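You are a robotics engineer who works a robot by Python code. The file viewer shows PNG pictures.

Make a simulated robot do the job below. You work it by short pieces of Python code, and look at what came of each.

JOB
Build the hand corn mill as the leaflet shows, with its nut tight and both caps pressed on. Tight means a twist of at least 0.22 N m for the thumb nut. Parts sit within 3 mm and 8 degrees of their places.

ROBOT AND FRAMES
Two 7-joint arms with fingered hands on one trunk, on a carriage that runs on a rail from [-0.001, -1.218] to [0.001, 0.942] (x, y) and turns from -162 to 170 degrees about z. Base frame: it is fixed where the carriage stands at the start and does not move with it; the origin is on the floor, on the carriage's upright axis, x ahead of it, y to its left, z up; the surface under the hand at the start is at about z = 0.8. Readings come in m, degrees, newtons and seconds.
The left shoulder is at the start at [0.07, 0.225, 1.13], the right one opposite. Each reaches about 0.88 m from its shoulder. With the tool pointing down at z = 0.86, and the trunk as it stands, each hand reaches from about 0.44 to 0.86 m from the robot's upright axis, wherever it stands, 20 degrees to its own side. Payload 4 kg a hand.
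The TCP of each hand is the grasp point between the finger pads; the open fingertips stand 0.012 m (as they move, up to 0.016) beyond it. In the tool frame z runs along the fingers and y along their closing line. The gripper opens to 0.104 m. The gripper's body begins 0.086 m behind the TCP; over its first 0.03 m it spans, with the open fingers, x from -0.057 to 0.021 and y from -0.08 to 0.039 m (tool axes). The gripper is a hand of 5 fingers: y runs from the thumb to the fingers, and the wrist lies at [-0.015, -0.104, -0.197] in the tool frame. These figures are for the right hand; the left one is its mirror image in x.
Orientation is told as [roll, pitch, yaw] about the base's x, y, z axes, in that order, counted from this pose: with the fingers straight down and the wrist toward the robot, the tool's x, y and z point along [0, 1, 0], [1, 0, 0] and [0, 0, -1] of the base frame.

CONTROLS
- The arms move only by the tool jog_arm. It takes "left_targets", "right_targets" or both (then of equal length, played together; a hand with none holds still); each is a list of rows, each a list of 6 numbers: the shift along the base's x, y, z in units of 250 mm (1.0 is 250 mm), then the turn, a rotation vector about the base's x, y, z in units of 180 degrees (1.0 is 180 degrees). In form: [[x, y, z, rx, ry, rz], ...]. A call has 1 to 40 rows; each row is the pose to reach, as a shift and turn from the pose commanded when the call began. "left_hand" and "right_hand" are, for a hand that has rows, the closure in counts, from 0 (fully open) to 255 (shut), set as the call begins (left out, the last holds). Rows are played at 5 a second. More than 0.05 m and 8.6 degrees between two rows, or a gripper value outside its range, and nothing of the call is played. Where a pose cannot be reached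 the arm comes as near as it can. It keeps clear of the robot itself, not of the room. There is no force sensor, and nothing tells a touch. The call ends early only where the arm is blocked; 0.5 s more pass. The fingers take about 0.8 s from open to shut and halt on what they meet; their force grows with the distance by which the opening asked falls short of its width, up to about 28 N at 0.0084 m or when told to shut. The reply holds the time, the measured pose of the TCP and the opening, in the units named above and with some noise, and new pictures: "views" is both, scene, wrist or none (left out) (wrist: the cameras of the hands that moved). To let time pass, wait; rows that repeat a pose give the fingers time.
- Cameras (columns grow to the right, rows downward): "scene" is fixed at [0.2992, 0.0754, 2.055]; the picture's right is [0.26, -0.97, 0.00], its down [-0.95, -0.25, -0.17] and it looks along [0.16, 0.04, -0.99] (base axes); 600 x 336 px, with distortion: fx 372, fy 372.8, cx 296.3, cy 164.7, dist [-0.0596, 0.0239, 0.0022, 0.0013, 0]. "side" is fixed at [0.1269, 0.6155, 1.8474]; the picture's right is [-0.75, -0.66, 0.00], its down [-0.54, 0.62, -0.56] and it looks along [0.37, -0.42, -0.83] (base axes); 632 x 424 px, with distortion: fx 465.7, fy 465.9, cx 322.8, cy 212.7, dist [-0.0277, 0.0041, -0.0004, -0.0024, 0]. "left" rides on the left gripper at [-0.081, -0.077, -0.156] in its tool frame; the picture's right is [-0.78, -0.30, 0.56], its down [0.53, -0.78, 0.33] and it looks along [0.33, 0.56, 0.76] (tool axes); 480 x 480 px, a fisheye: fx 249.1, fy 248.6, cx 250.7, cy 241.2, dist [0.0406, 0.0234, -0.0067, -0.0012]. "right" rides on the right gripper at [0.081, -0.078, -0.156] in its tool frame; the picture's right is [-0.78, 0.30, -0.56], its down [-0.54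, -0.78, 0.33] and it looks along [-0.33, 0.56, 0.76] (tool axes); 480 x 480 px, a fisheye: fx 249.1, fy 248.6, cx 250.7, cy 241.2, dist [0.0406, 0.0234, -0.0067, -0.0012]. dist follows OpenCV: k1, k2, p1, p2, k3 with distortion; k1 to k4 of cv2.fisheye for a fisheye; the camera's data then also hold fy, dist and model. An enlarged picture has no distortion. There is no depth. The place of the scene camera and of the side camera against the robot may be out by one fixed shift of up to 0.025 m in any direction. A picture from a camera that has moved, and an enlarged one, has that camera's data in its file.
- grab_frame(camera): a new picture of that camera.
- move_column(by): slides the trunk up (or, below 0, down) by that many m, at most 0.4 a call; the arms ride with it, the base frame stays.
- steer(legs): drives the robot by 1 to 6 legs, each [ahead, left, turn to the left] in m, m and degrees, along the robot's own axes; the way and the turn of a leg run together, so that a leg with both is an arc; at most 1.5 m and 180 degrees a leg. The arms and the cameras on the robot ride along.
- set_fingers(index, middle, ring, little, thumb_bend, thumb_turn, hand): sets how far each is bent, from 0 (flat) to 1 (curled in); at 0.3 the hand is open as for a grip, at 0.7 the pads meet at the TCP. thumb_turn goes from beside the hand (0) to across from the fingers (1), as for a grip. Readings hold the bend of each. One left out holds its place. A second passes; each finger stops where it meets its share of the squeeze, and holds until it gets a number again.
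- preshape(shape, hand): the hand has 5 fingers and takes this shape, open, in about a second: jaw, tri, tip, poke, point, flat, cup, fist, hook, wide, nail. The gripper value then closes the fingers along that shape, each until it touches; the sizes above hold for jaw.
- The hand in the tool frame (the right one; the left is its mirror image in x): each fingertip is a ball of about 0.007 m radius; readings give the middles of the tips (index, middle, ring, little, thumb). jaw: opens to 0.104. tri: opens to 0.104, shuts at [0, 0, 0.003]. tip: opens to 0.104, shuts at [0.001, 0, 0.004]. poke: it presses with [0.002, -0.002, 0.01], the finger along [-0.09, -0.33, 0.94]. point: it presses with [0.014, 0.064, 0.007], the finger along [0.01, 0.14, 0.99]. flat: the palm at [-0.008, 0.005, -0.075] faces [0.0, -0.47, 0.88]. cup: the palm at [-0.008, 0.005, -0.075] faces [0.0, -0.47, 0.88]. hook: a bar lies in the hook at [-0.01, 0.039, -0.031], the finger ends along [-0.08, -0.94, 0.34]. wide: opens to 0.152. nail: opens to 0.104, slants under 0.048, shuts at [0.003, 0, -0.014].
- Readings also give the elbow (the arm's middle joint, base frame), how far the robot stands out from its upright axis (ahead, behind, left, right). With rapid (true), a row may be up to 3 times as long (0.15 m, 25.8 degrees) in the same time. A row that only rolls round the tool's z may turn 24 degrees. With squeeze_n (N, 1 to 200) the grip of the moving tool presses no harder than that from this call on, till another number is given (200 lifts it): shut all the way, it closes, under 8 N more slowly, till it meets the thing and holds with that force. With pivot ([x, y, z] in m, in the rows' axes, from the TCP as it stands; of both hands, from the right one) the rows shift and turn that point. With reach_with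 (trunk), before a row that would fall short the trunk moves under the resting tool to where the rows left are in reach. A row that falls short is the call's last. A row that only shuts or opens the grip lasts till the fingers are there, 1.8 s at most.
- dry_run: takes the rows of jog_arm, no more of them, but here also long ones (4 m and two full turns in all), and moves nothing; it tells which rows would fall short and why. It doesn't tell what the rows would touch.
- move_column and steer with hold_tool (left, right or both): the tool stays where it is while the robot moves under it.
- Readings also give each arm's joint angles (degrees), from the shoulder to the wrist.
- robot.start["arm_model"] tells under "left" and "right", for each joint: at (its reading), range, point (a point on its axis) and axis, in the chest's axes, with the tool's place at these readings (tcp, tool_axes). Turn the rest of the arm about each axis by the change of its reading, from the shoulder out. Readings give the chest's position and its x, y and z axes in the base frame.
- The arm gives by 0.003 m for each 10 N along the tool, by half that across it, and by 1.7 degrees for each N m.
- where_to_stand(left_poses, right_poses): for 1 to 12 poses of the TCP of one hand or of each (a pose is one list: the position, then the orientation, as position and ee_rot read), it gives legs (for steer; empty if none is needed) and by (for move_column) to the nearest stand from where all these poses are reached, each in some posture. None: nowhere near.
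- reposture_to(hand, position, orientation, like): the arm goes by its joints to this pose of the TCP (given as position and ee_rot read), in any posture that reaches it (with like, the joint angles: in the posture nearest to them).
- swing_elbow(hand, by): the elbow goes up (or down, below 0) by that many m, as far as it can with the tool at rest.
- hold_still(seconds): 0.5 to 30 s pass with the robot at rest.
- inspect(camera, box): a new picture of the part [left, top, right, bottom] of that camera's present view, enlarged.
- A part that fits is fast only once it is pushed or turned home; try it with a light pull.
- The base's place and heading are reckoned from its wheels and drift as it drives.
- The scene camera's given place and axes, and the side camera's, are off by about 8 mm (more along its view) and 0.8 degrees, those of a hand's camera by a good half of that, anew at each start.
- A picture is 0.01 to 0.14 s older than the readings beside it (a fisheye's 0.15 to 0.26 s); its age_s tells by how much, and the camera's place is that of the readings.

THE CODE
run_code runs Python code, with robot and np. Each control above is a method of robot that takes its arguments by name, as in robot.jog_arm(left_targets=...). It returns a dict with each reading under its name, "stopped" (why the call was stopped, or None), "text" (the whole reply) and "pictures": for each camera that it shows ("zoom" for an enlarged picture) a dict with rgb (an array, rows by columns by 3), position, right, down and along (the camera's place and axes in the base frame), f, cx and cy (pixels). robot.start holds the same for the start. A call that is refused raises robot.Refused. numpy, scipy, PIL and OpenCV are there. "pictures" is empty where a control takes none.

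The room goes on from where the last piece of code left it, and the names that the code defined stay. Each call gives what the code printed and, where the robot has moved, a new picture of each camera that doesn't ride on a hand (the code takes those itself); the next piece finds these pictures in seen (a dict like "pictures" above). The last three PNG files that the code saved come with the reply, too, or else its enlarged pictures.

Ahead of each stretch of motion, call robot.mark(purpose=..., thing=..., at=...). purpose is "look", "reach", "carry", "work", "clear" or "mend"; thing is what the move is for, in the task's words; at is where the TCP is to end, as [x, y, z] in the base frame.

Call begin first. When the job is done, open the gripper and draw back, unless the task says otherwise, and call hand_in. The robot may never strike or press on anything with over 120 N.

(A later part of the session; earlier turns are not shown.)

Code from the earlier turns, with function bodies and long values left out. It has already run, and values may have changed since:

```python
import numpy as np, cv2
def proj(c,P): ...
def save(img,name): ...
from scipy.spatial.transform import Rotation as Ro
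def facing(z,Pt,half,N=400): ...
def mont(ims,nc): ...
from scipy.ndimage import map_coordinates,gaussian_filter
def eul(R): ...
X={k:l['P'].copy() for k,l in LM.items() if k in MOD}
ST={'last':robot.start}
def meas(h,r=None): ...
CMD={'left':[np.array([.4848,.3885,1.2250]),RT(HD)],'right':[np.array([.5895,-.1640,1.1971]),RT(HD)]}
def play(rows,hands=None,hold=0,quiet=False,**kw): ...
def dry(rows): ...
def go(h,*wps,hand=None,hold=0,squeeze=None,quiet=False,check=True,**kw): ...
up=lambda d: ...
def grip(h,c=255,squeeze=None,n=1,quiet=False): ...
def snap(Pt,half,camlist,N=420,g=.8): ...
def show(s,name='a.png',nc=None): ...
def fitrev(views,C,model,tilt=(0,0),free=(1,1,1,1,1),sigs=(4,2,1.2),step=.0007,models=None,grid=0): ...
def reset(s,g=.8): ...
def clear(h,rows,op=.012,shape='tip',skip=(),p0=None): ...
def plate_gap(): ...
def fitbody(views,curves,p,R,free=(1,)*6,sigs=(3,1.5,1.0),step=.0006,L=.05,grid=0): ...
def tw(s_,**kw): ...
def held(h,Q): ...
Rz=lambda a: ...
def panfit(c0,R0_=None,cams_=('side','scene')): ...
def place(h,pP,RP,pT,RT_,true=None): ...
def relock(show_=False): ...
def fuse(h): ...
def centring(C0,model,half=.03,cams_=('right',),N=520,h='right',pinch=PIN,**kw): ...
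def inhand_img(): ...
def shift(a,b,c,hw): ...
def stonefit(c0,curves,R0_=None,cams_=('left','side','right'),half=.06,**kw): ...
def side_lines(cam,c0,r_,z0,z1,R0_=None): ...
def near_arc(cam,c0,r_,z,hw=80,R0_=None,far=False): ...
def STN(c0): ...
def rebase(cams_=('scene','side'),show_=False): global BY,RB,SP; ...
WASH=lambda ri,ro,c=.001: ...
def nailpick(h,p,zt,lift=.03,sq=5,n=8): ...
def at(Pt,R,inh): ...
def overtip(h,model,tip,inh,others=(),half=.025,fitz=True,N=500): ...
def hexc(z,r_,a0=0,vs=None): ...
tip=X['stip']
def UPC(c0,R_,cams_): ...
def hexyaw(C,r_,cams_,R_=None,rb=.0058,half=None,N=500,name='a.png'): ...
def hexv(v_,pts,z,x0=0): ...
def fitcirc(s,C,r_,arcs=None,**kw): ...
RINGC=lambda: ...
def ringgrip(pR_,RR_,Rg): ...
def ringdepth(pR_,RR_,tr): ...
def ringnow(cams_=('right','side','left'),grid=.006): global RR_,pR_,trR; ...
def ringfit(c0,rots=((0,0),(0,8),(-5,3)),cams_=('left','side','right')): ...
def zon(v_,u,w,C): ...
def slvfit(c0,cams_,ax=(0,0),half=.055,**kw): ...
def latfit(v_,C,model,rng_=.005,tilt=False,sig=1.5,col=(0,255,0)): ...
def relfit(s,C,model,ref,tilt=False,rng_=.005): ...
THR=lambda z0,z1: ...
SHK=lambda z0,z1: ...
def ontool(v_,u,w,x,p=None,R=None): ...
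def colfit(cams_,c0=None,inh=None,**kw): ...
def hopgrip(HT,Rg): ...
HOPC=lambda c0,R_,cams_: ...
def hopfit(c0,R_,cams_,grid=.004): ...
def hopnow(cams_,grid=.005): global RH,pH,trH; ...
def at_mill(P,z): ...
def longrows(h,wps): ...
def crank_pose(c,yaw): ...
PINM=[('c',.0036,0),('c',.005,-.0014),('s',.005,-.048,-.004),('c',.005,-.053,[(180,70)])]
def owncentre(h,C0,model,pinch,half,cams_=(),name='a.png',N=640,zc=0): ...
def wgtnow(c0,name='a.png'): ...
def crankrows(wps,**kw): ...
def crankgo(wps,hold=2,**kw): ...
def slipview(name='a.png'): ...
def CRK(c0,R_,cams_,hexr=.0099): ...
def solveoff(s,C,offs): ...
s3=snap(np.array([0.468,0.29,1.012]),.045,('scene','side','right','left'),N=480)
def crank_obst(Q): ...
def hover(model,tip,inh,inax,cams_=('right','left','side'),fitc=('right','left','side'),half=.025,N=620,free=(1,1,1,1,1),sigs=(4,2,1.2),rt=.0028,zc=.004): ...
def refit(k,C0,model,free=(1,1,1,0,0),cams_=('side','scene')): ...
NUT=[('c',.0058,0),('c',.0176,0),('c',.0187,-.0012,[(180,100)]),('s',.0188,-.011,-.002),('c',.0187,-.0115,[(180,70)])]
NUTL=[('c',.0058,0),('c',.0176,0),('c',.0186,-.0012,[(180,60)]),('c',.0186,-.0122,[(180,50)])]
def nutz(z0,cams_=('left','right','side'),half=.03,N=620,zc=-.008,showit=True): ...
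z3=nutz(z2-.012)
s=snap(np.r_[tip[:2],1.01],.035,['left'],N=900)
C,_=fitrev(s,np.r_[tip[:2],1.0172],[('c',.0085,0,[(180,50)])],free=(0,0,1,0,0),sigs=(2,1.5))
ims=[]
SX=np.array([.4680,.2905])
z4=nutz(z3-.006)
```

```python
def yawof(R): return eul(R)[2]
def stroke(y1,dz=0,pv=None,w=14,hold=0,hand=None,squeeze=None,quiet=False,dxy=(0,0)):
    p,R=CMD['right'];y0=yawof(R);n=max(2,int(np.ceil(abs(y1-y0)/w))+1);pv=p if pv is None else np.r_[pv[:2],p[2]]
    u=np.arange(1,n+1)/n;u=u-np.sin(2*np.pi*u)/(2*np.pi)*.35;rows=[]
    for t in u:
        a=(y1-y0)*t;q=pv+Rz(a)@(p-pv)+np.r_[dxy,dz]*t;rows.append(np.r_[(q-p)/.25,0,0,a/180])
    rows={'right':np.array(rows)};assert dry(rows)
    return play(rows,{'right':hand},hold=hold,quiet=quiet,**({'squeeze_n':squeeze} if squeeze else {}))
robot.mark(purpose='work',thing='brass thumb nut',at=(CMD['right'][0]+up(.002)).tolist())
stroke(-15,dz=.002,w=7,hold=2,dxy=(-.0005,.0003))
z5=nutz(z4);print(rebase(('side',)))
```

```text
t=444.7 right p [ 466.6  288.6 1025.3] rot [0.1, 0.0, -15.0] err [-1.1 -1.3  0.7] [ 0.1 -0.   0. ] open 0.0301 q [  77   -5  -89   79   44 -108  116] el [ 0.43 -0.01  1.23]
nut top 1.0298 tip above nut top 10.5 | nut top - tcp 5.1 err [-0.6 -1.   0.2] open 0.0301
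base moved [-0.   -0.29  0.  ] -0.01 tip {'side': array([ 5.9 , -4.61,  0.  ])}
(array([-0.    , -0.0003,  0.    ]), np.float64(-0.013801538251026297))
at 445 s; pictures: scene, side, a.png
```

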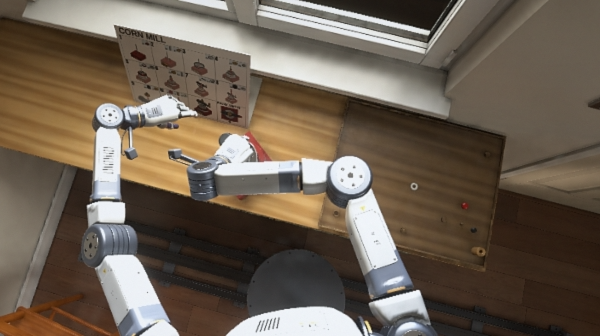

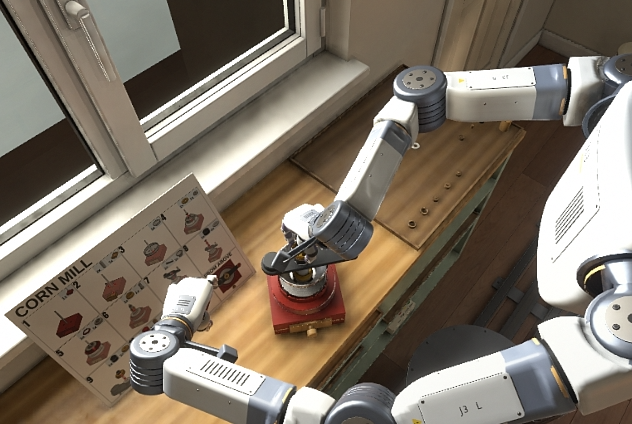

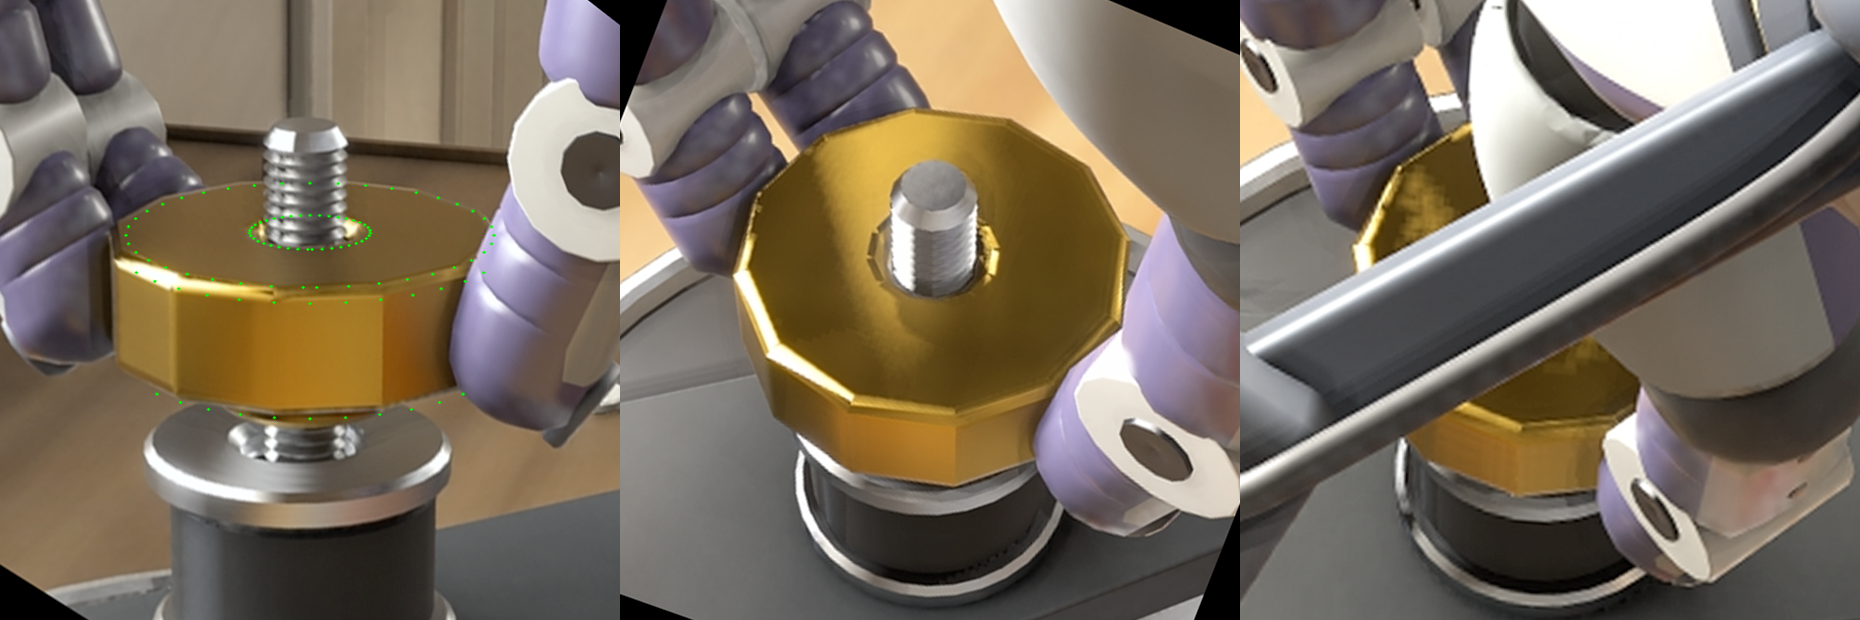

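```python
def roll_rows(a,w=16,first=None):
    n=max(2,int(np.ceil(abs(a)/w*1.25)));u=np.arange(1,n+1)/n;u=u-np.sin(2*np.pi*u)/(2*np.pi)*.3
    f=np.zeros(3) if first is None else np.array(first)
    rows=[np.r_[f/.25,0,0,a*t/180] for t in u]
    return np.array(([np.r_[f/.25,0,0,0]] if first is not None else [])+rows)
AX=np.array([.4678,.2904])
def windback(y1=140,z=None,hold=0):
    p,R=CMD['right'];f=np.r_[AX,p[2] if z is None else z]-p
    grip('right',137,n=1,quiet=True)
    rows={'right':roll_rows(y1-yawof(R),w=18,first=f)};assert dry(rows)
    return play(rows,hold=hold)
robot.mark(purpose='work',thing='brass thumb nut',at=[AX[0],AX[1],1.028])
windback(140,1.028,hold=2);print(ST['last']['right_fingertips'])
z6=nutz(z5,cams_=('left','right','scene'),half=.04)
```

```text
t=449.0 right p [ 467.   290.4 1027.8] rot [0.1, -0.4, 140.2] err [-0.8  0.  -0.2] [0.2 0.4 0.2] open 0.0489 q [ 78   6 -84  61 112 -73 -69] el [ 0.47 -0.07  1.24]
[[0.0089, 0.0313, 0.004], [-0.0085, 0.0308, 0.0039], [-0.0242, -0.0072, -0.0563], [-0.0365, -0.0082, -0.0617], [-0.0003, -0.0319, 0.0034]]
nut top 1.0308 tip above nut top 9.5 | nut top - tcp 3.7 err [-1.   0.4 -0.9] open 0.0489
at 449 s; pictures: scene, side, a.png
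```

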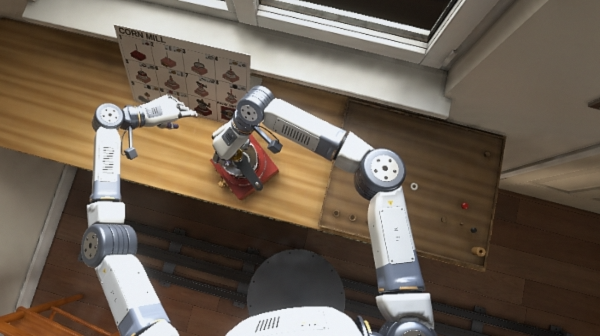

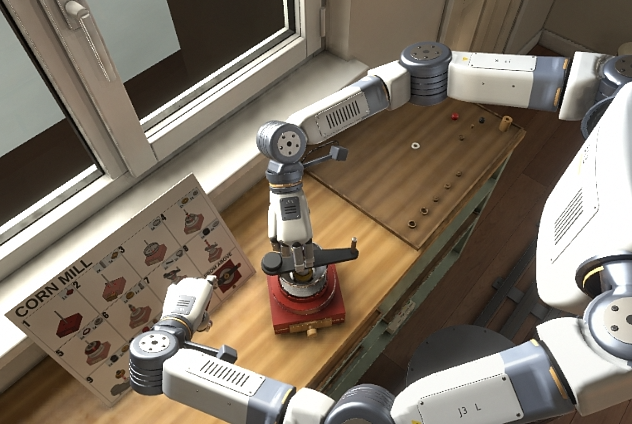

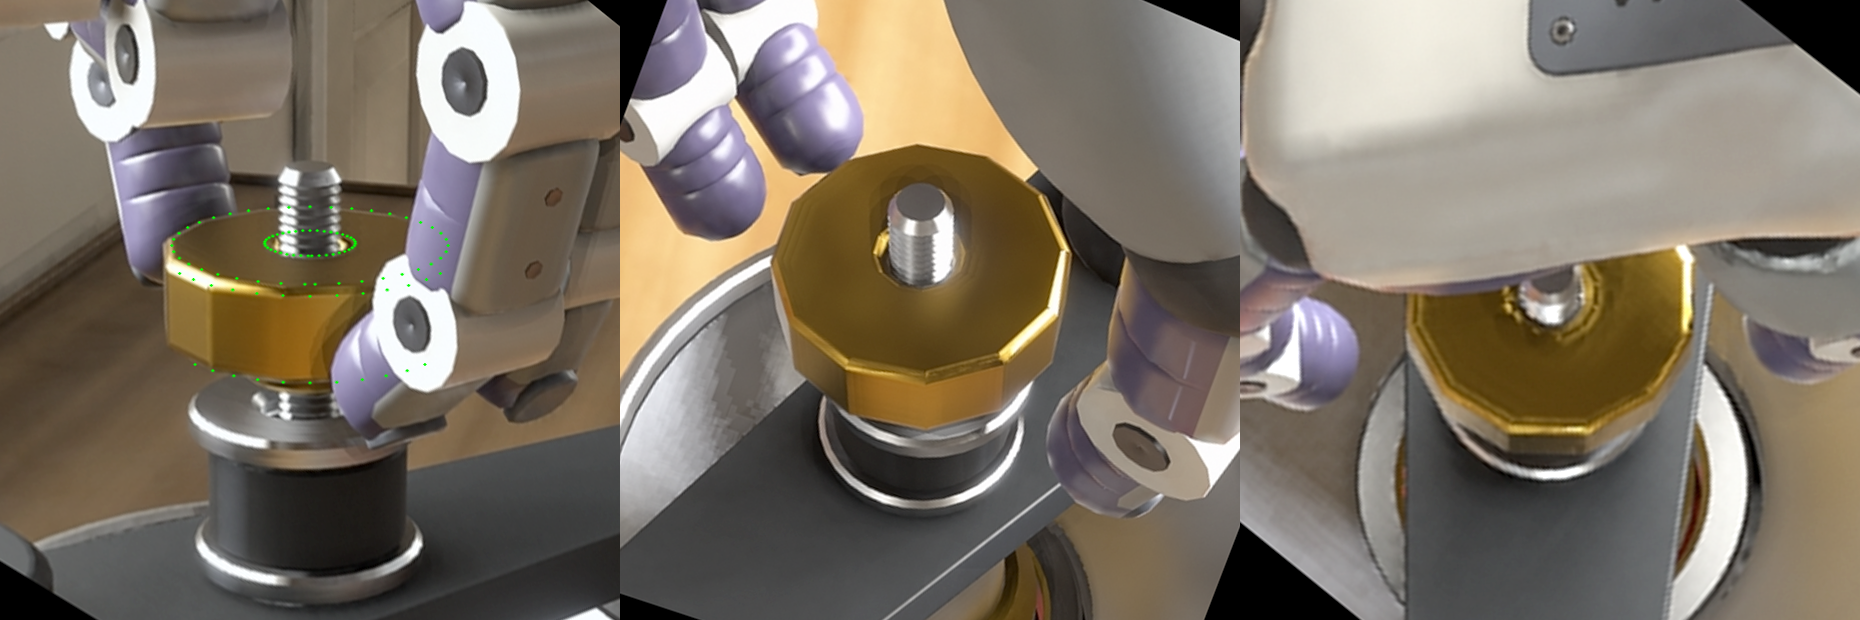

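```python
def turn(y1=-10,sq=12,dz=-.001,w=12,hold=1,dxy=(0,0)):
    r=grip('right',255,sq,n=1,quiet=True);op=r['right_opening'];p,R=CMD['right']
    rows={'right':roll_rows(y1-yawof(R),w=w,first=np.r_[dxy,dz])};assert dry(rows)
    print('gripped',op,np.round(np.array(r['right_fingertips'])[[0,1,4]]*1e3,1).tolist())
    r=play(rows,hold=hold);print('  after',np.round(np.array(r['right_fingertips'])[[0,1,4]]*1e3,1).tolist());return r
def nutang(s_,z):
    """heading of the 12-gon (mod 30) in the right camera"""
    v=s_;g=np.sqrt(v['rgb'].astype(float)+4);G=sum(gaussian_filter(g[...,i],1.5,order=o)**2 for i in range(3) for o in((0,1),(1,0)))**.5
    C,_=fitrev({'r':v},np.r_[tip[:2],z],NUT[:3],free=(1,1,0,0,0),sigs=(3,1.5));best=[]
    for a in np.arange(0,30,.5):
        V=[C+.0180*np.array([np.cos(np.radians(a+30*i)),np.sin(np.radians(a+30*i)),0]) for i in range(13)]
        Q=np.vstack([np.linspace(V[i],V[i+1],8) for i in range(12)]);uv=proj(v,Q);best.append((np.sqrt(map_coordinates(G,uv.T[::-1],order=1)).mean(),a))
    return max(best)[1]
fuse('right');a0=nutang(snap(np.r_[tip[:2],z6],.03,['right'],N=600)['right'],z6)
turn(-10,dxy=(.0004,0),hold=2)
z7=nutz(z6-.001,cams_=('left','right','side'));a1=nutang(snap(np.r_[tip[:2],z7],.03,['right'],N=600)['right'],z7);print(a0,a1);rebase(('side',))
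```

```text
gripped 0.0312 [[7.9, 23.0, 3.8], [-8.6, 21.9, 4.3], [-0.3, -22.2, 3.4]]
t=454.5 right p [ 467.6  290.7 1026.4] rot [0.3, -0.1, -9.7] err [-0.6  0.3 -0.6] [ 0.3 -0.1  0.3] open 0.0306 q [  81   -4  -94   81   49 -102  116] el [ 0.44 -0.02  1.25]
  after [[8.9, 20.7, 4.0], [-8.9, 21.1, 3.8], [-0.3, -24.2, 3.5]]
nut top 1.0296 tip above nut top 10.7 | nut top - tcp 3.4 err [-1.1  0.5 -0.8] open 0.0306
8.0 8.0
base moved [-0.02 -0.27  0.  ] -0.02 tip {'side': array([0.16, 0.01, 0.  ])}
at 455 s; pictures: scene, side, a.png
```

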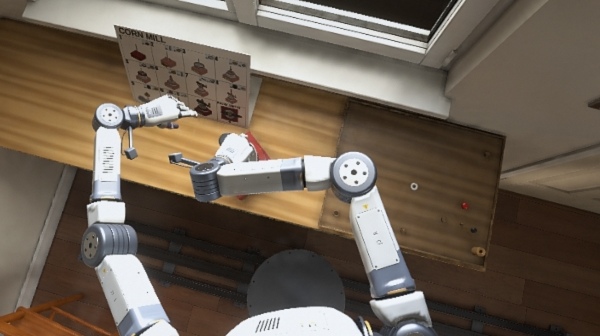

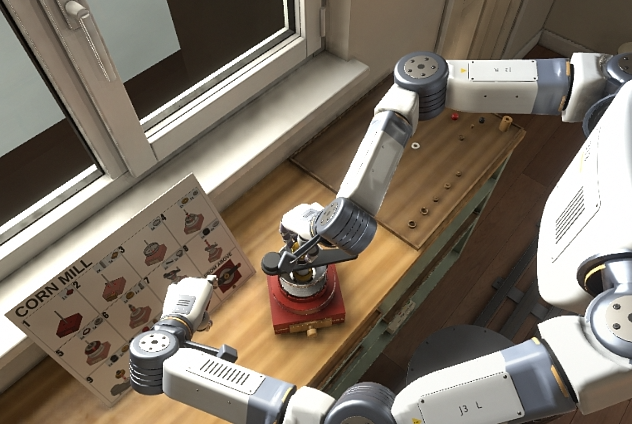

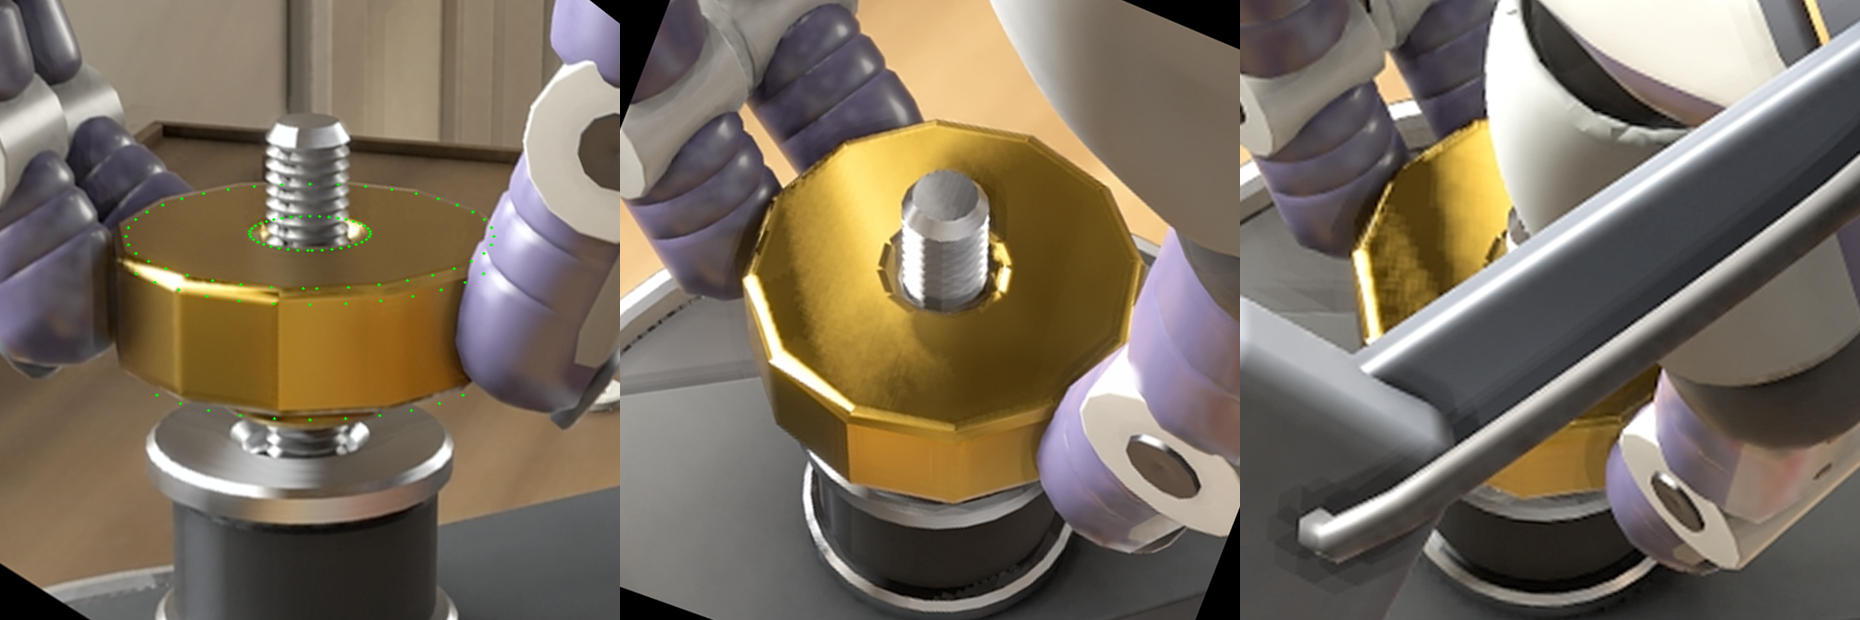

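```python
def cycle(zn,y0=140,y1=-5,sq=12,dz=-.001,w=12,look=True):
    windback(y0,zn-.0025,hold=1)
    zf=nutz(zn,cams_=('left',),showit=False);a0=nutang(snap(np.r_[tip[:2],zf],.03,['right'],N=600)['right'],zf)
    turn(y1,sq=sq,dz=dz,w=w,hold=2)
    z=nutz(zf-.001,cams_=('left','right','side'),showit=look);a1=nutang(snap(np.r_[tip[:2],z],.03,['right'],N=600)['right'],z)
    print('free z',round(zf,4),'after',round(z,4),'angles',a0,a1,'lag mod 30:',round((a1-a0-(y1-y0)+15)%30-15,1));rebase(('side',));return z
z8=cycle(z7)
```

```text
t=459.0 right p [ 468.3  292.5 1026.4] rot [0.1, -0.3, 140.3] err [ 0.5  2.1 -0.7] [0.1 0.3 0.3] open 0.0481 q [ 80   6 -86  61 115 -72 -70] el [ 0.47 -0.07  1.24]
nut top 1.0305 tip above nut top 9.9 | nut top - tcp 4.8 err [ 0.2  1.2 -1.4] open 0.0481
gripped 0.0312 [[9.2, 22.7, 4.0], [-9.0, 20.8, 3.2], [-0.5, -23.9, 1.7]]
t=465.7 right p [ 468.1  289.7 1024.6] rot [-0.3, 0.0, -4.9] err [ 0.3 -0.7 -1.5] [-0.3  0.   0.1] open 0.0305 q [ 84  -3 -97  83  51 -98 114] el [ 0.45 -0.02  1.27]
  after [[9.1, 20.8, 3.9], [-9.0, 19.3, 4.0], [-0.5, -24.6, 3.3]]
nut top 1.0289 tip above nut top 11.4 | nut top - tcp 4.6 err [ 0.4 -0.7 -1.8] open 0.0305
free z 1.0305 after 1.0289 angles 9.0 15.5 lag mod 30: 1.5
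base moved [ 0.06 -0.31  0.  ] 0.02 tip {'side': array([-0.08,  0.13,  0.  ])}
at 466 s; pictures: scene, side, a.png
```

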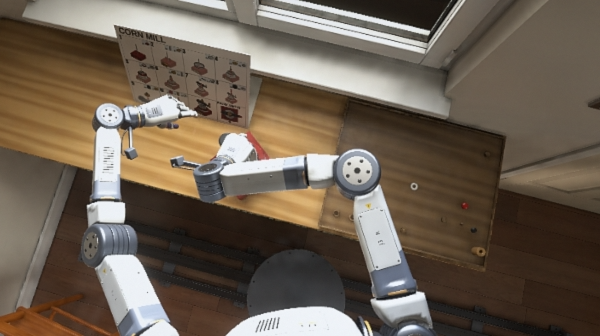

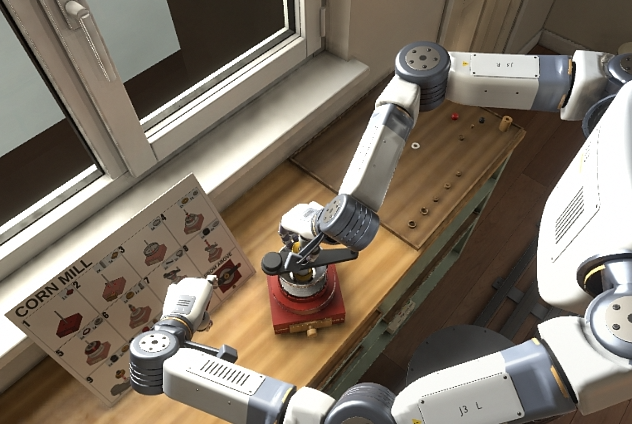

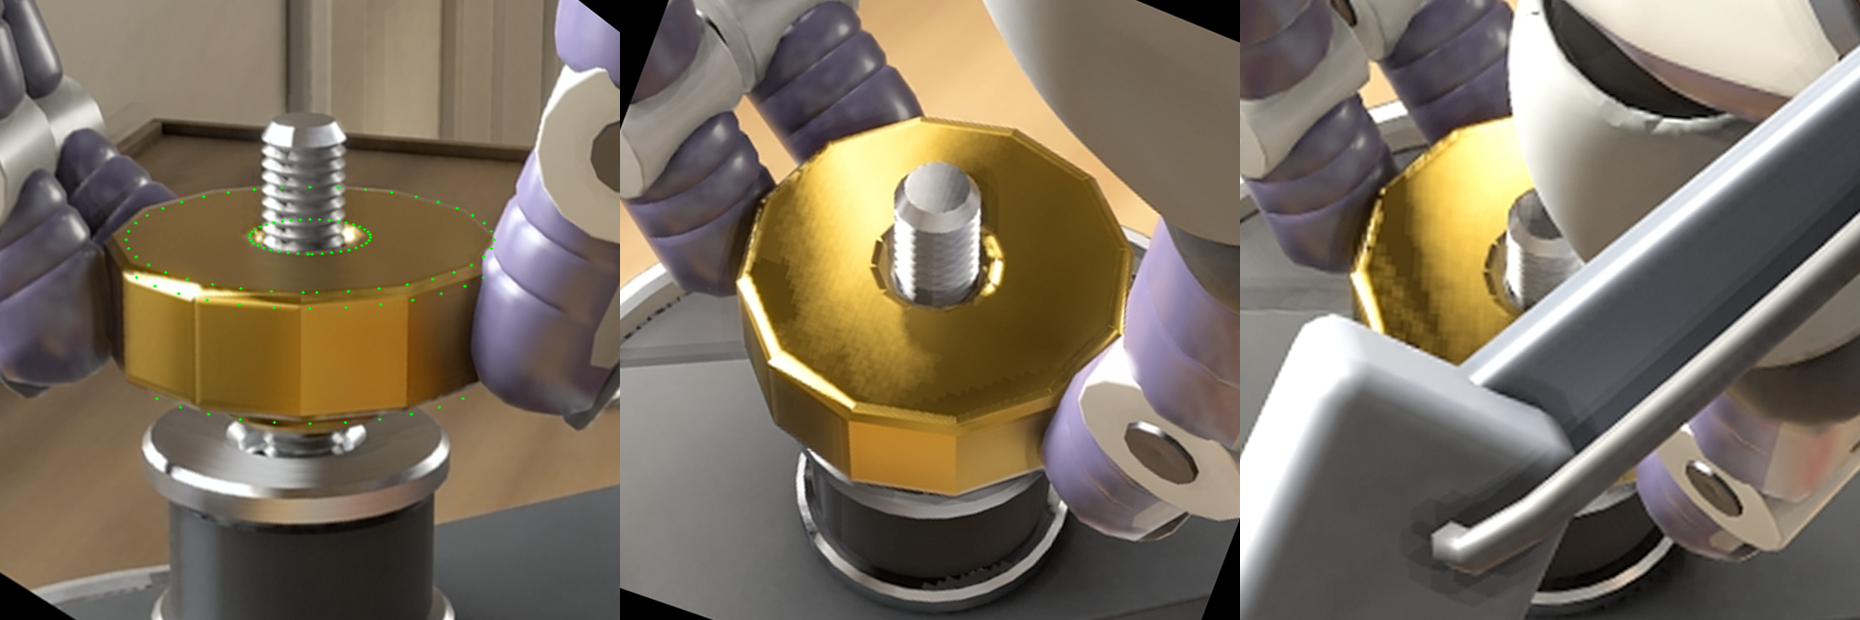

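```python
clear('right',{'right':roll_rows(170)},.048,'tri',skip=('spindle','stack'))
def cycle(zn,y0=165,y1=-10,sq=9,dz=-.0005,w=15,look=True):
    windback(y0,zn-.0018,hold=1)
    fuse('right');a0=nutang(snap(np.r_[tip[:2],zn],.03,['right'],N=600)['right'],zn)
    turn(y1,sq=sq,dz=dz,w=w,hold=2)
    z=nutz(zn-.0006,cams_=('left','right','side'),showit=look);a1=nutang(snap(np.r_[tip[:2],z],.03,['right'],N=600)['right'],z)
    lag=(a1-a0-(y1-y0)+15)%30-15
    print('nut top',round(z,4),'sank',round((zn-z)*1e3,2),'angles',a0,a1,'lag mod 30:',round(lag,1));d,dy=rebase(('side',));return z,lag,dy
z9,lag,dy=cycle(z8)
```

```text
clear mm: {'sleeve': (27, 0.0, [1, 9, 15]), 'crank': (27, 0.0, [1, 9, 15]), 'weight': (18, 6.5, [-11, 29, 4])} rows 14
t=470.6 right p [ 467.7  289.5 1025. ] rot [-0.2, -0.1, 165.1] err [-0.1 -0.9 -2.1] [0.2 0.  0.1] open 0.0483 q [ 80  -4 -86  43 117 -90 -97] el [ 0.44 -0.02  1.25]
gripped 0.0316 [[8.7, 22.4, 3.3], [-8.3, 23.3, 3.5], [-0.5, -23.4, 3.5]]
t=475.9 right p [ 468.6  290.8 1025.3] rot [0.4, -0.2, -10.3] err [ 0.8  0.4 -1.3] [ 0.4 -0.3 -0.3] open 0.0298 q [  81   -4  -94   81   49 -102  116] el [ 0.44 -0.02  1.25]
  after [[9.0, 20.4, 3.6], [-8.8, 21.1, 4.3], [0.2, -25.6, 3.2]]
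nut top 1.0293 tip above nut top 11.1 | nut top - tcp 3.5 err [ 0.5  0.4 -0.8] open 0.0298
nut top 1.0293 sank -0.38 angles 16.5 24.5 lag mod 30: 3.0
base moved [ 0.04 -0.29  0.  ] 0.01 tip {'side': array([3.03, 0.02, 0.  ])}
at 476 s; pictures: scene, side, a.png
```

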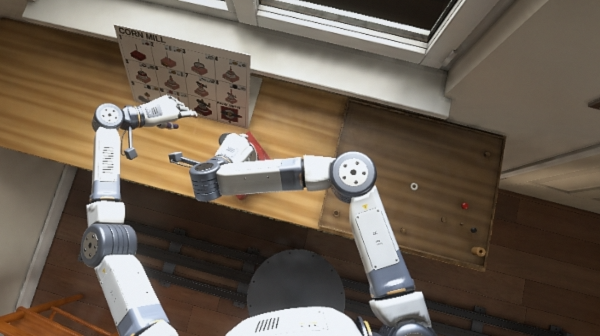

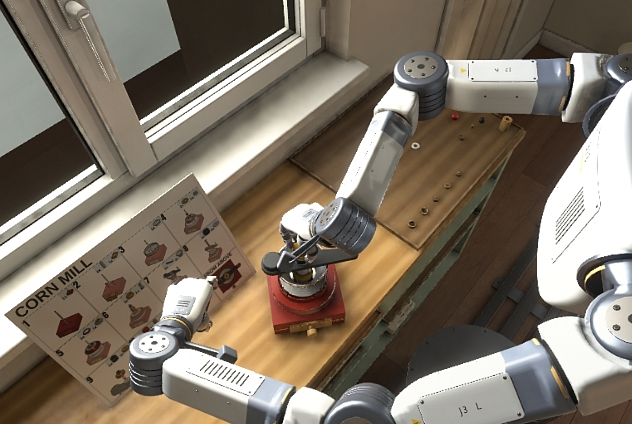

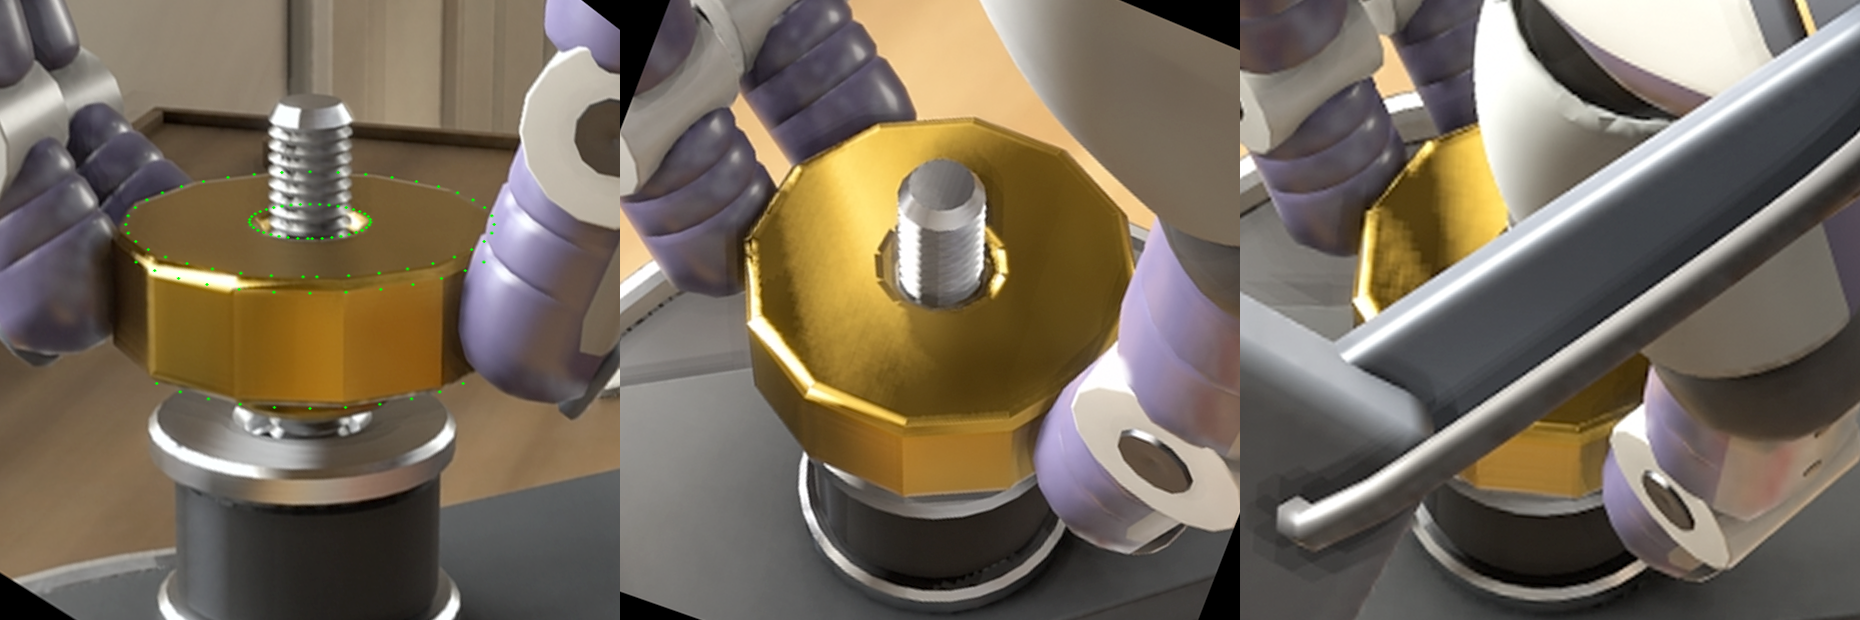

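```python
TIPM=[('c',.0028,0),('c',.004,-.0016,[(180,90)]),('s',.004,-.009,-.002)]
def gap(showit=False):
    s=snap(np.r_[tip[:2],1.022],.028,['left'],N=900);v=s['left'];dv=(tip-v['position'])*[1,1,0];dv/=np.linalg.norm(dv)
    T,_=fitrev(s,tip,TIPM,free=(1,0,1,0,0),sigs=(4,2,1.3),step=.0003)
    N_,_=fitrev(s,np.r_[T[:2],T[2]-GAP[0]],NUTL,free=(0,0,1,0,0),sigs=(3,1.5),step=.0003,grid=.002)
    Wt,_=fitrev(s,np.r_[T[0]+.0007,T[1],T[2]-.0315],[('c',.014,0,[(180,100)]),('c',.015,-.001,[(180,90)])],free=(1,0,1,0,0),sigs=(3,1.5),step=.0003)
    GAP[0]=T[2]-N_[2];print('tip-nut %.2f  tip-washer %.2f  gap %.2f'%(GAP[0]*1e3,(T[2]-Wt[2])*1e3,(N_[2]-.0166-Wt[2])*1e3),np.round((T-tip)*1e3,1))
    if showit: show(s,'b.png')
    return N_[2]-.0166-Wt[2]
GAP=[.012];gap();gap(True)
```

```text
tip-nut 11.83  tip-washer 31.68  gap 3.25 [-0.1  0.   0.7]
tip-nut 11.84  tip-washer 31.68  gap 3.24 [-0.1  0.   0.7]
at 476 s; pictures: b.png
```

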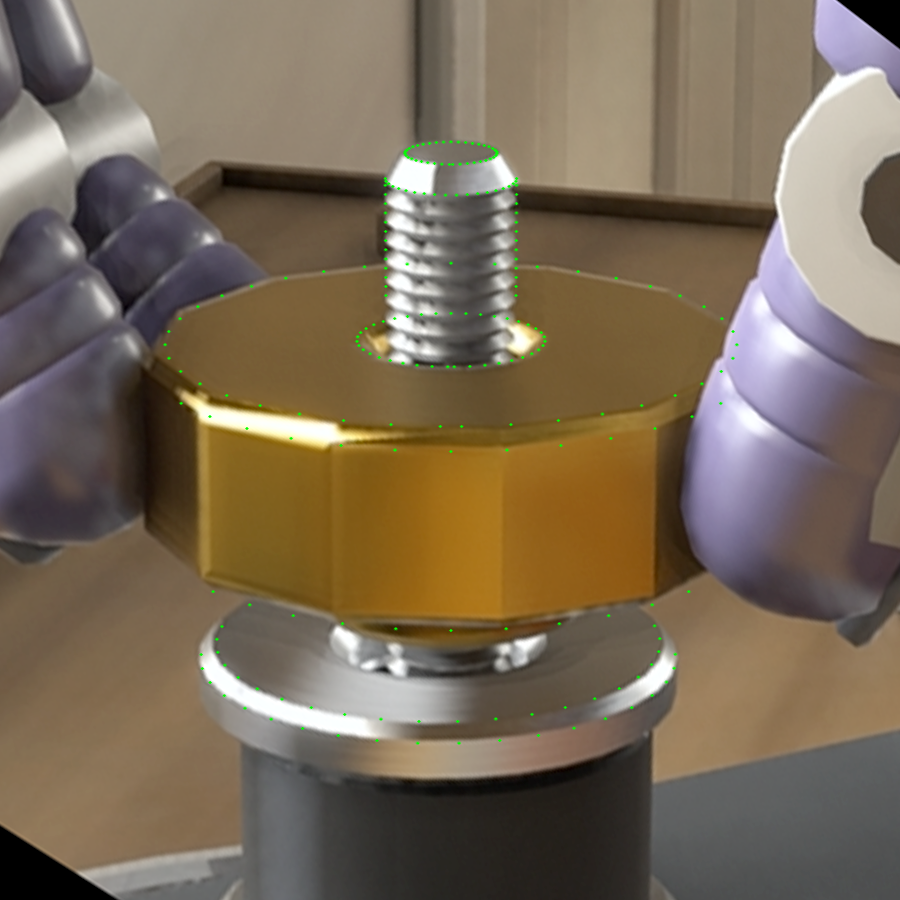

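```python
def cycle(y0=165,y1=-10,sq=9,dz=-.0005,w=15):
    zn=tip[2]-GAP[0]
    windback(y0,zn-.0015,hold=1)
    fuse('right');a0=nutang(snap(np.r_[tip[:2],zn],.03,['right'],N=600)['right'],zn)
    turn(y1,sq=sq,dz=dz,w=w,hold=2)
    GAP[0]+=.0005;g_=gap(True);z=tip[2]-GAP[0];fuse('right');a1=nutang(snap(np.r_[tip[:2],z],.03,['right'],N=600)['right'],z)
    lag=(a1-a0-(y1-y0)+15)%30-15
    print('sank',round((zn-z)*1e3,2),'angles',a0,a1,'lag mod 30:',round(lag,1));d,dy=rebase(('side',));return g_,lag,dy
for i in range(2):
    g_,lag,dy=cycle()
    if abs(dy)>1 or abs(lag)>6: break
```

```text
t=481.5 right p [ 467.7  291.5 1025.8] rot [0.1, 0.1, 165.0] err [-0.1  1.1 -1.2] [-0.1 -0.1 -0. ] open 0.0474 q [ 82  -4 -88  43 119 -90 -97] el [ 0.44 -0.01  1.25]
gripped 0.0301 [[8.9, 22.5, 3.7], [-8.7, 22.8, 3.9], [0.9, -23.0, 3.2]]
t=486.8 right p [ 468.4  290.4 1025.6] rot [0.2, -0.1, -9.8] err [ 0.6  0.  -0.9] [ 0.2 -0.1  0.2] open 0.0295 q [  84   -4  -97   81   52 -100  117] el [ 0.44 -0.01  1.27]
  after [[8.7, 21.3, 3.8], [-9.6, 22.2, 4.2], [1.0, -24.4, 3.0]]
tip-nut 12.67  tip-washer 31.76  gap 2.48 [0.6 0.  0. ]
sank 0.84 angles 25.5 2.0 lag mod 30: 1.5
base moved [-0.03 -0.28  0.  ] -0.03 tip {'side': array([-0.28,  1.74,  0.  ])}
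t=492.0 right p [ 467.2  290.2 1025.8] rot [0.1, 0.1, 165.0] err [-0.6 -0.2 -0.4] [-0.1 -0.1 -0. ] open 0.0477 q [ 81  -4 -87  43 118 -90 -97] el [ 0.44 -0.01  1.25]
gripped 0.0318 [[8.4, 23.4, 3.8], [-7.7, 22.8, 3.7], [0.8, -24.7, 3.2]]
t=497.3 right p [ 466.5  291.3 1024.9] rot [0.0, -0.2, -10.1] err [-1.3  0.9 -0.8] [-0.  -0.2 -0.1] open 0.0318 q [  82   -4  -94   81   50 -103  116] el [ 0.44 -0.01  1.25]
  after [[9.5, 21.9, 4.1], [-7.5, 22.2, 2.9], [0.8, -24.7, 3.2]]
tip-nut 13.30  tip-washer 31.76  gap 1.86 [0.5 0.  0. ]
sank 0.63 angles 3.5 9.0 lag mod 30: 0.5
base moved [-0.03 -0.28  0.  ] -0.03 tip {'side': array([-0.62,  1.84,  0.  ])}
at 497 s; pictures: scene, side, b.png
```

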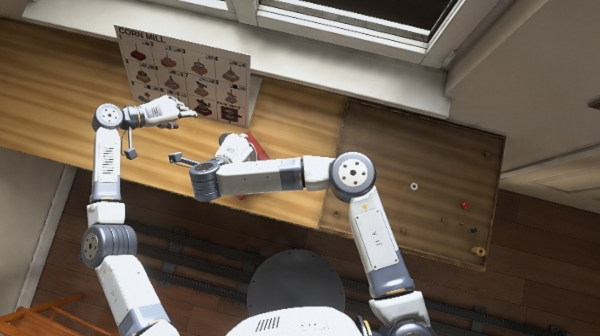

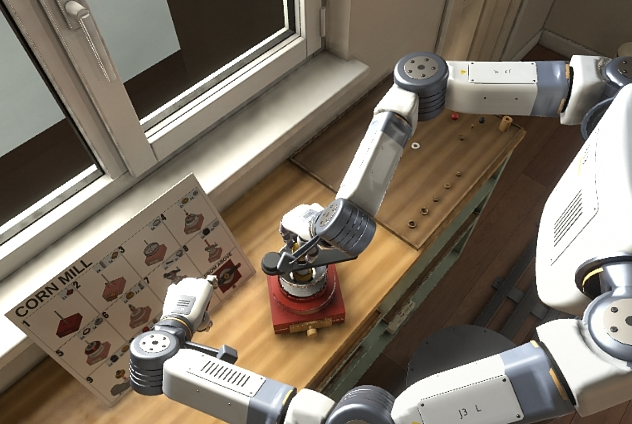

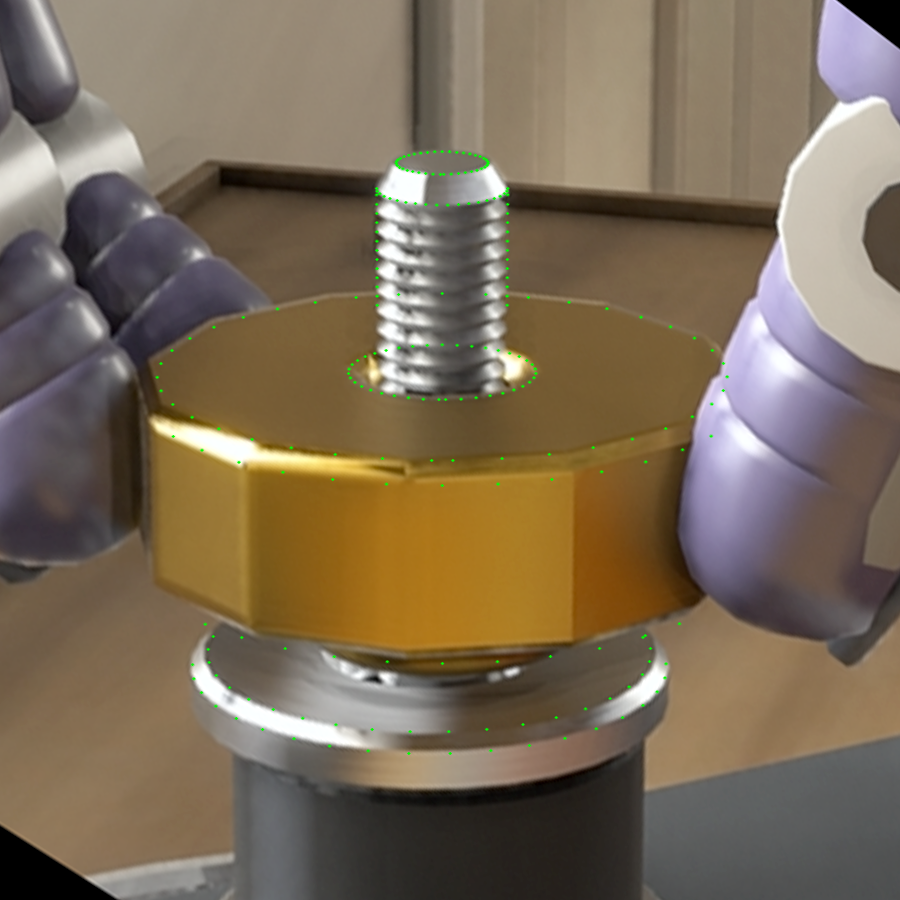

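```python
for i in range(2):
    g_,lag,dy=cycle()
    if abs(dy)>1 or abs(lag)>6 or g_<.0010: break
```

```text
t=502.0 right p [ 466.5  290.4 1022.9] rot [0.1, -0.2, 165.3] err [-1.3  0.  -2.6] [-0.   0.2  0.3] open 0.0483 q [ 81  -5 -88  42 119 -90 -98] el [ 0.44 -0.01  1.25]
gripped 0.0313 [[9.5, 22.6, 4.0], [-8.4, 21.5, 4.1], [0.1, -24.5, 2.9]]
t=507.8 right p [ 467.8  290.5 1023.3] rot [0.2, 0.0, -9.8] err [ 0.   0.1 -1.7] [ 0.2 -0.   0.2] open 0.0306 q [  84   -4  -97   82   52 -101  117] el [ 0.44 -0.02  1.26]
  after [[9.5, 22.6, 4.0], [-8.4, 20.9, 4.2], [-0.4, -24.5, 2.5]]
tip-nut 13.53  tip-washer 31.83  gap 1.69 [0.  0.  0.1]
sank 0.23 angles 11.5 16.0 lag mod 30: -0.5
base moved [-0.03 -0.27  0.  ] -0.03 tip {'side': array([-0.06,  1.75,  0.  ])}
t=513.0 right p [ 467.   290.6 1024. ] rot [0.0, -0.2, 164.9] err [-0.8  0.2 -1.3] [ 0.1  0.2 -0.1] open 0.0476 q [ 81  -4 -87  43 118 -90 -97] el [ 0.44 -0.01  1.25]
gripped 0.0292 [[8.7, 21.1, 5.0], [-8.5, 21.5, 4.1], [0.5, -24.3, 2.9]]
t=519.0 right p [ 468.   290.4 1023.8] rot [-0.1, -0.3, -10.0] err [ 0.2  0.  -1. ] [-0.2 -0.3 -0. ] open 0.0295 q [  84   -4  -94   82   52 -103  116] el [ 0.44 -0.02  1.25]
  after [[8.8, 20.1, 3.9], [-8.8, 21.9, 3.6], [0.7, -24.4, 2.7]]
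tip-nut 14.29  tip-washer 31.66  gap 0.77 [-0.1  0.   0.6]
sank 0.75 angles 17.5 25.0 lag mod 30: 2.5
base moved [ 0.02 -0.31  0.  ] -0.02 tip {'side': array([-1.28,  3.01,  0.  ])}
at 519 s; pictures: scene, side, b.png
```

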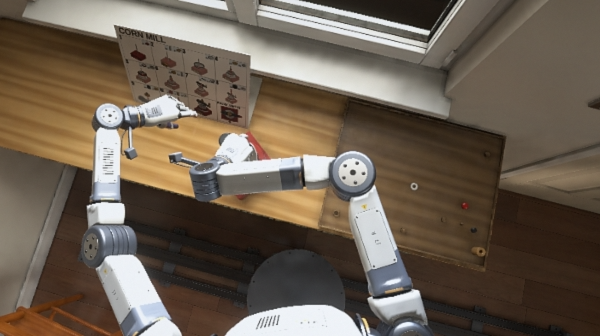

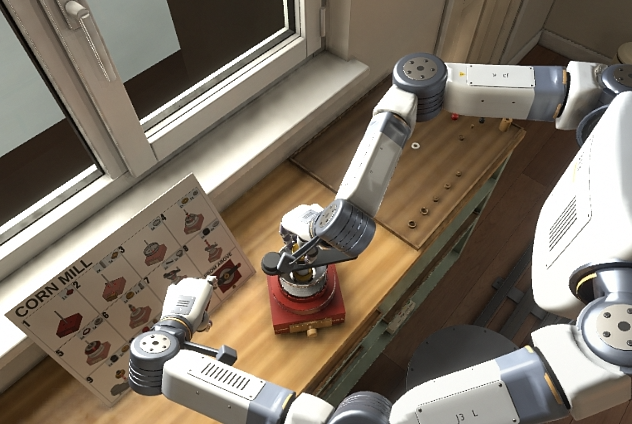

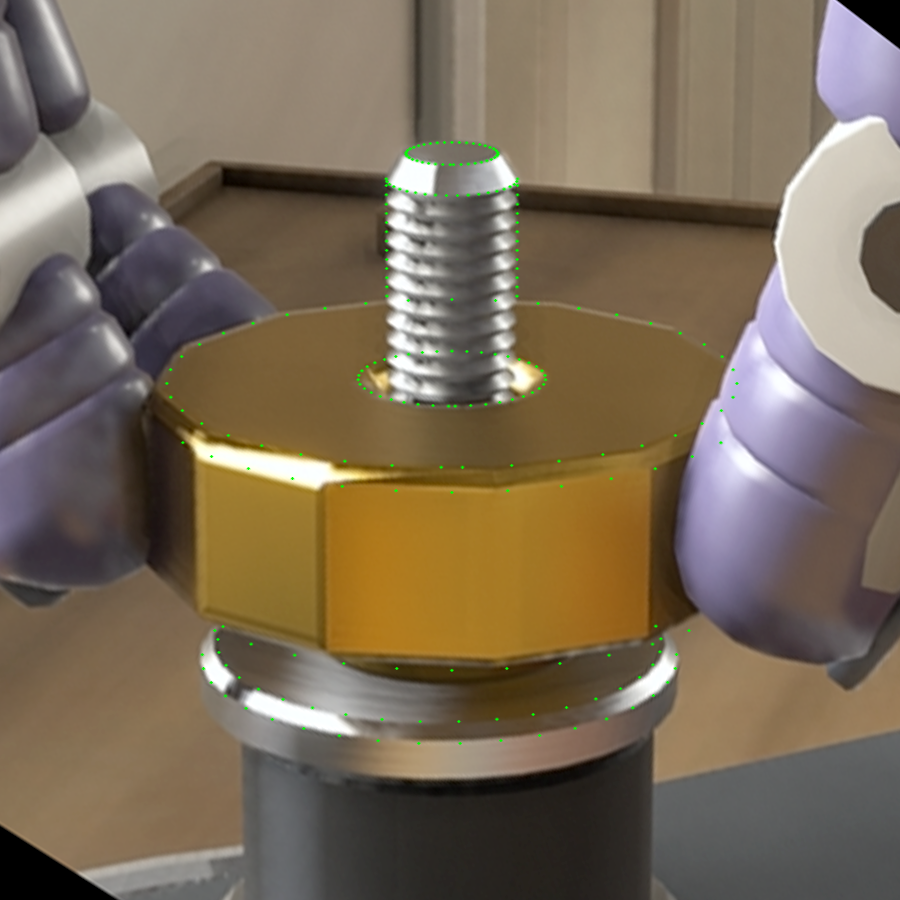

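```python
def nutnow():
    z=tip[2]-GAP[0];fuse('right');return nutang(snap(np.r_[tip[:2],z],.03,['right'],N=600)['right'],z)
def pinnow(cams_=('left',)):
    s=snap(X['pin']-up(.02),.04,cams_,N=400);o,_,b=latfit(s[cams_[0]],X['pin'],PINM[:3],rng_=.02);return o*1e3,s
def step(a,w=12,dz=0):
    global A0
    rows={'right':roll_rows(a,w=w)};rows['right'][:,2]=dz/.25*np.linspace(0,1,len(rows['right'])+1)[1:] if dz else 0
    assert dry(rows);r=play(rows,hold=1,quiet=True);a1=nutnow();lag=(a1-A0-a+15)%30-15;A0=a1
    ey=Ro.from_matrix(meas('right')[1]@CMD['right'][1].T).as_rotvec()[2]*57.3
    print('yaw',round(yawof(CMD['right'][1])),'lag',round(lag,1),'arm give',round(ey,2),'open',r['right_opening'],np.round(np.array(r['right_fingertips'])[[0,1,4],:2]*1e3,1).tolist(),end=' ')
    d,dy=rebase(('side',));return lag,dy
o,sp_=pinnow();print('pin lateral',o);show(sp_)
windback(165,tip[2]-GAP[0]-.0015,hold=0)
grip('right',255,9,n=1,quiet=True);A0=nutnow()
for a in(-75,-50,-50):
    lag,dy=step(a)
    if abs(dy)>1 or abs(lag)>5: break
GAP[0]+=.0005;gap(True)
```

```text
pin lateral 2.3500000000001227
t=523.8 right p [ 467.2  289.9 1024.2] rot [-0.1, -0.2, 164.9] err [-0.6 -0.5 -0.4] [ 0.1  0.2 -0.1] open 0.0479 q [ 82  -4 -85  44 117 -91 -96] el [ 0.44 -0.02  1.24]
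yaw 90 lag 6.0 arm give 0.3 open 0.0308 [[8.8, 22.3], [-9.0, 22.2], [0.7, -24.0]] base moved [-0.03 -0.28  0.  ] -0.03 tip {'side': array([-0.01,  0.12,  0.  ])}
tip-nut 16.56  tip-washer 31.60  gap -1.56 [-0.6  0.   1.2]
at 527 s; pictures: scene, side, a.png, b.png
```

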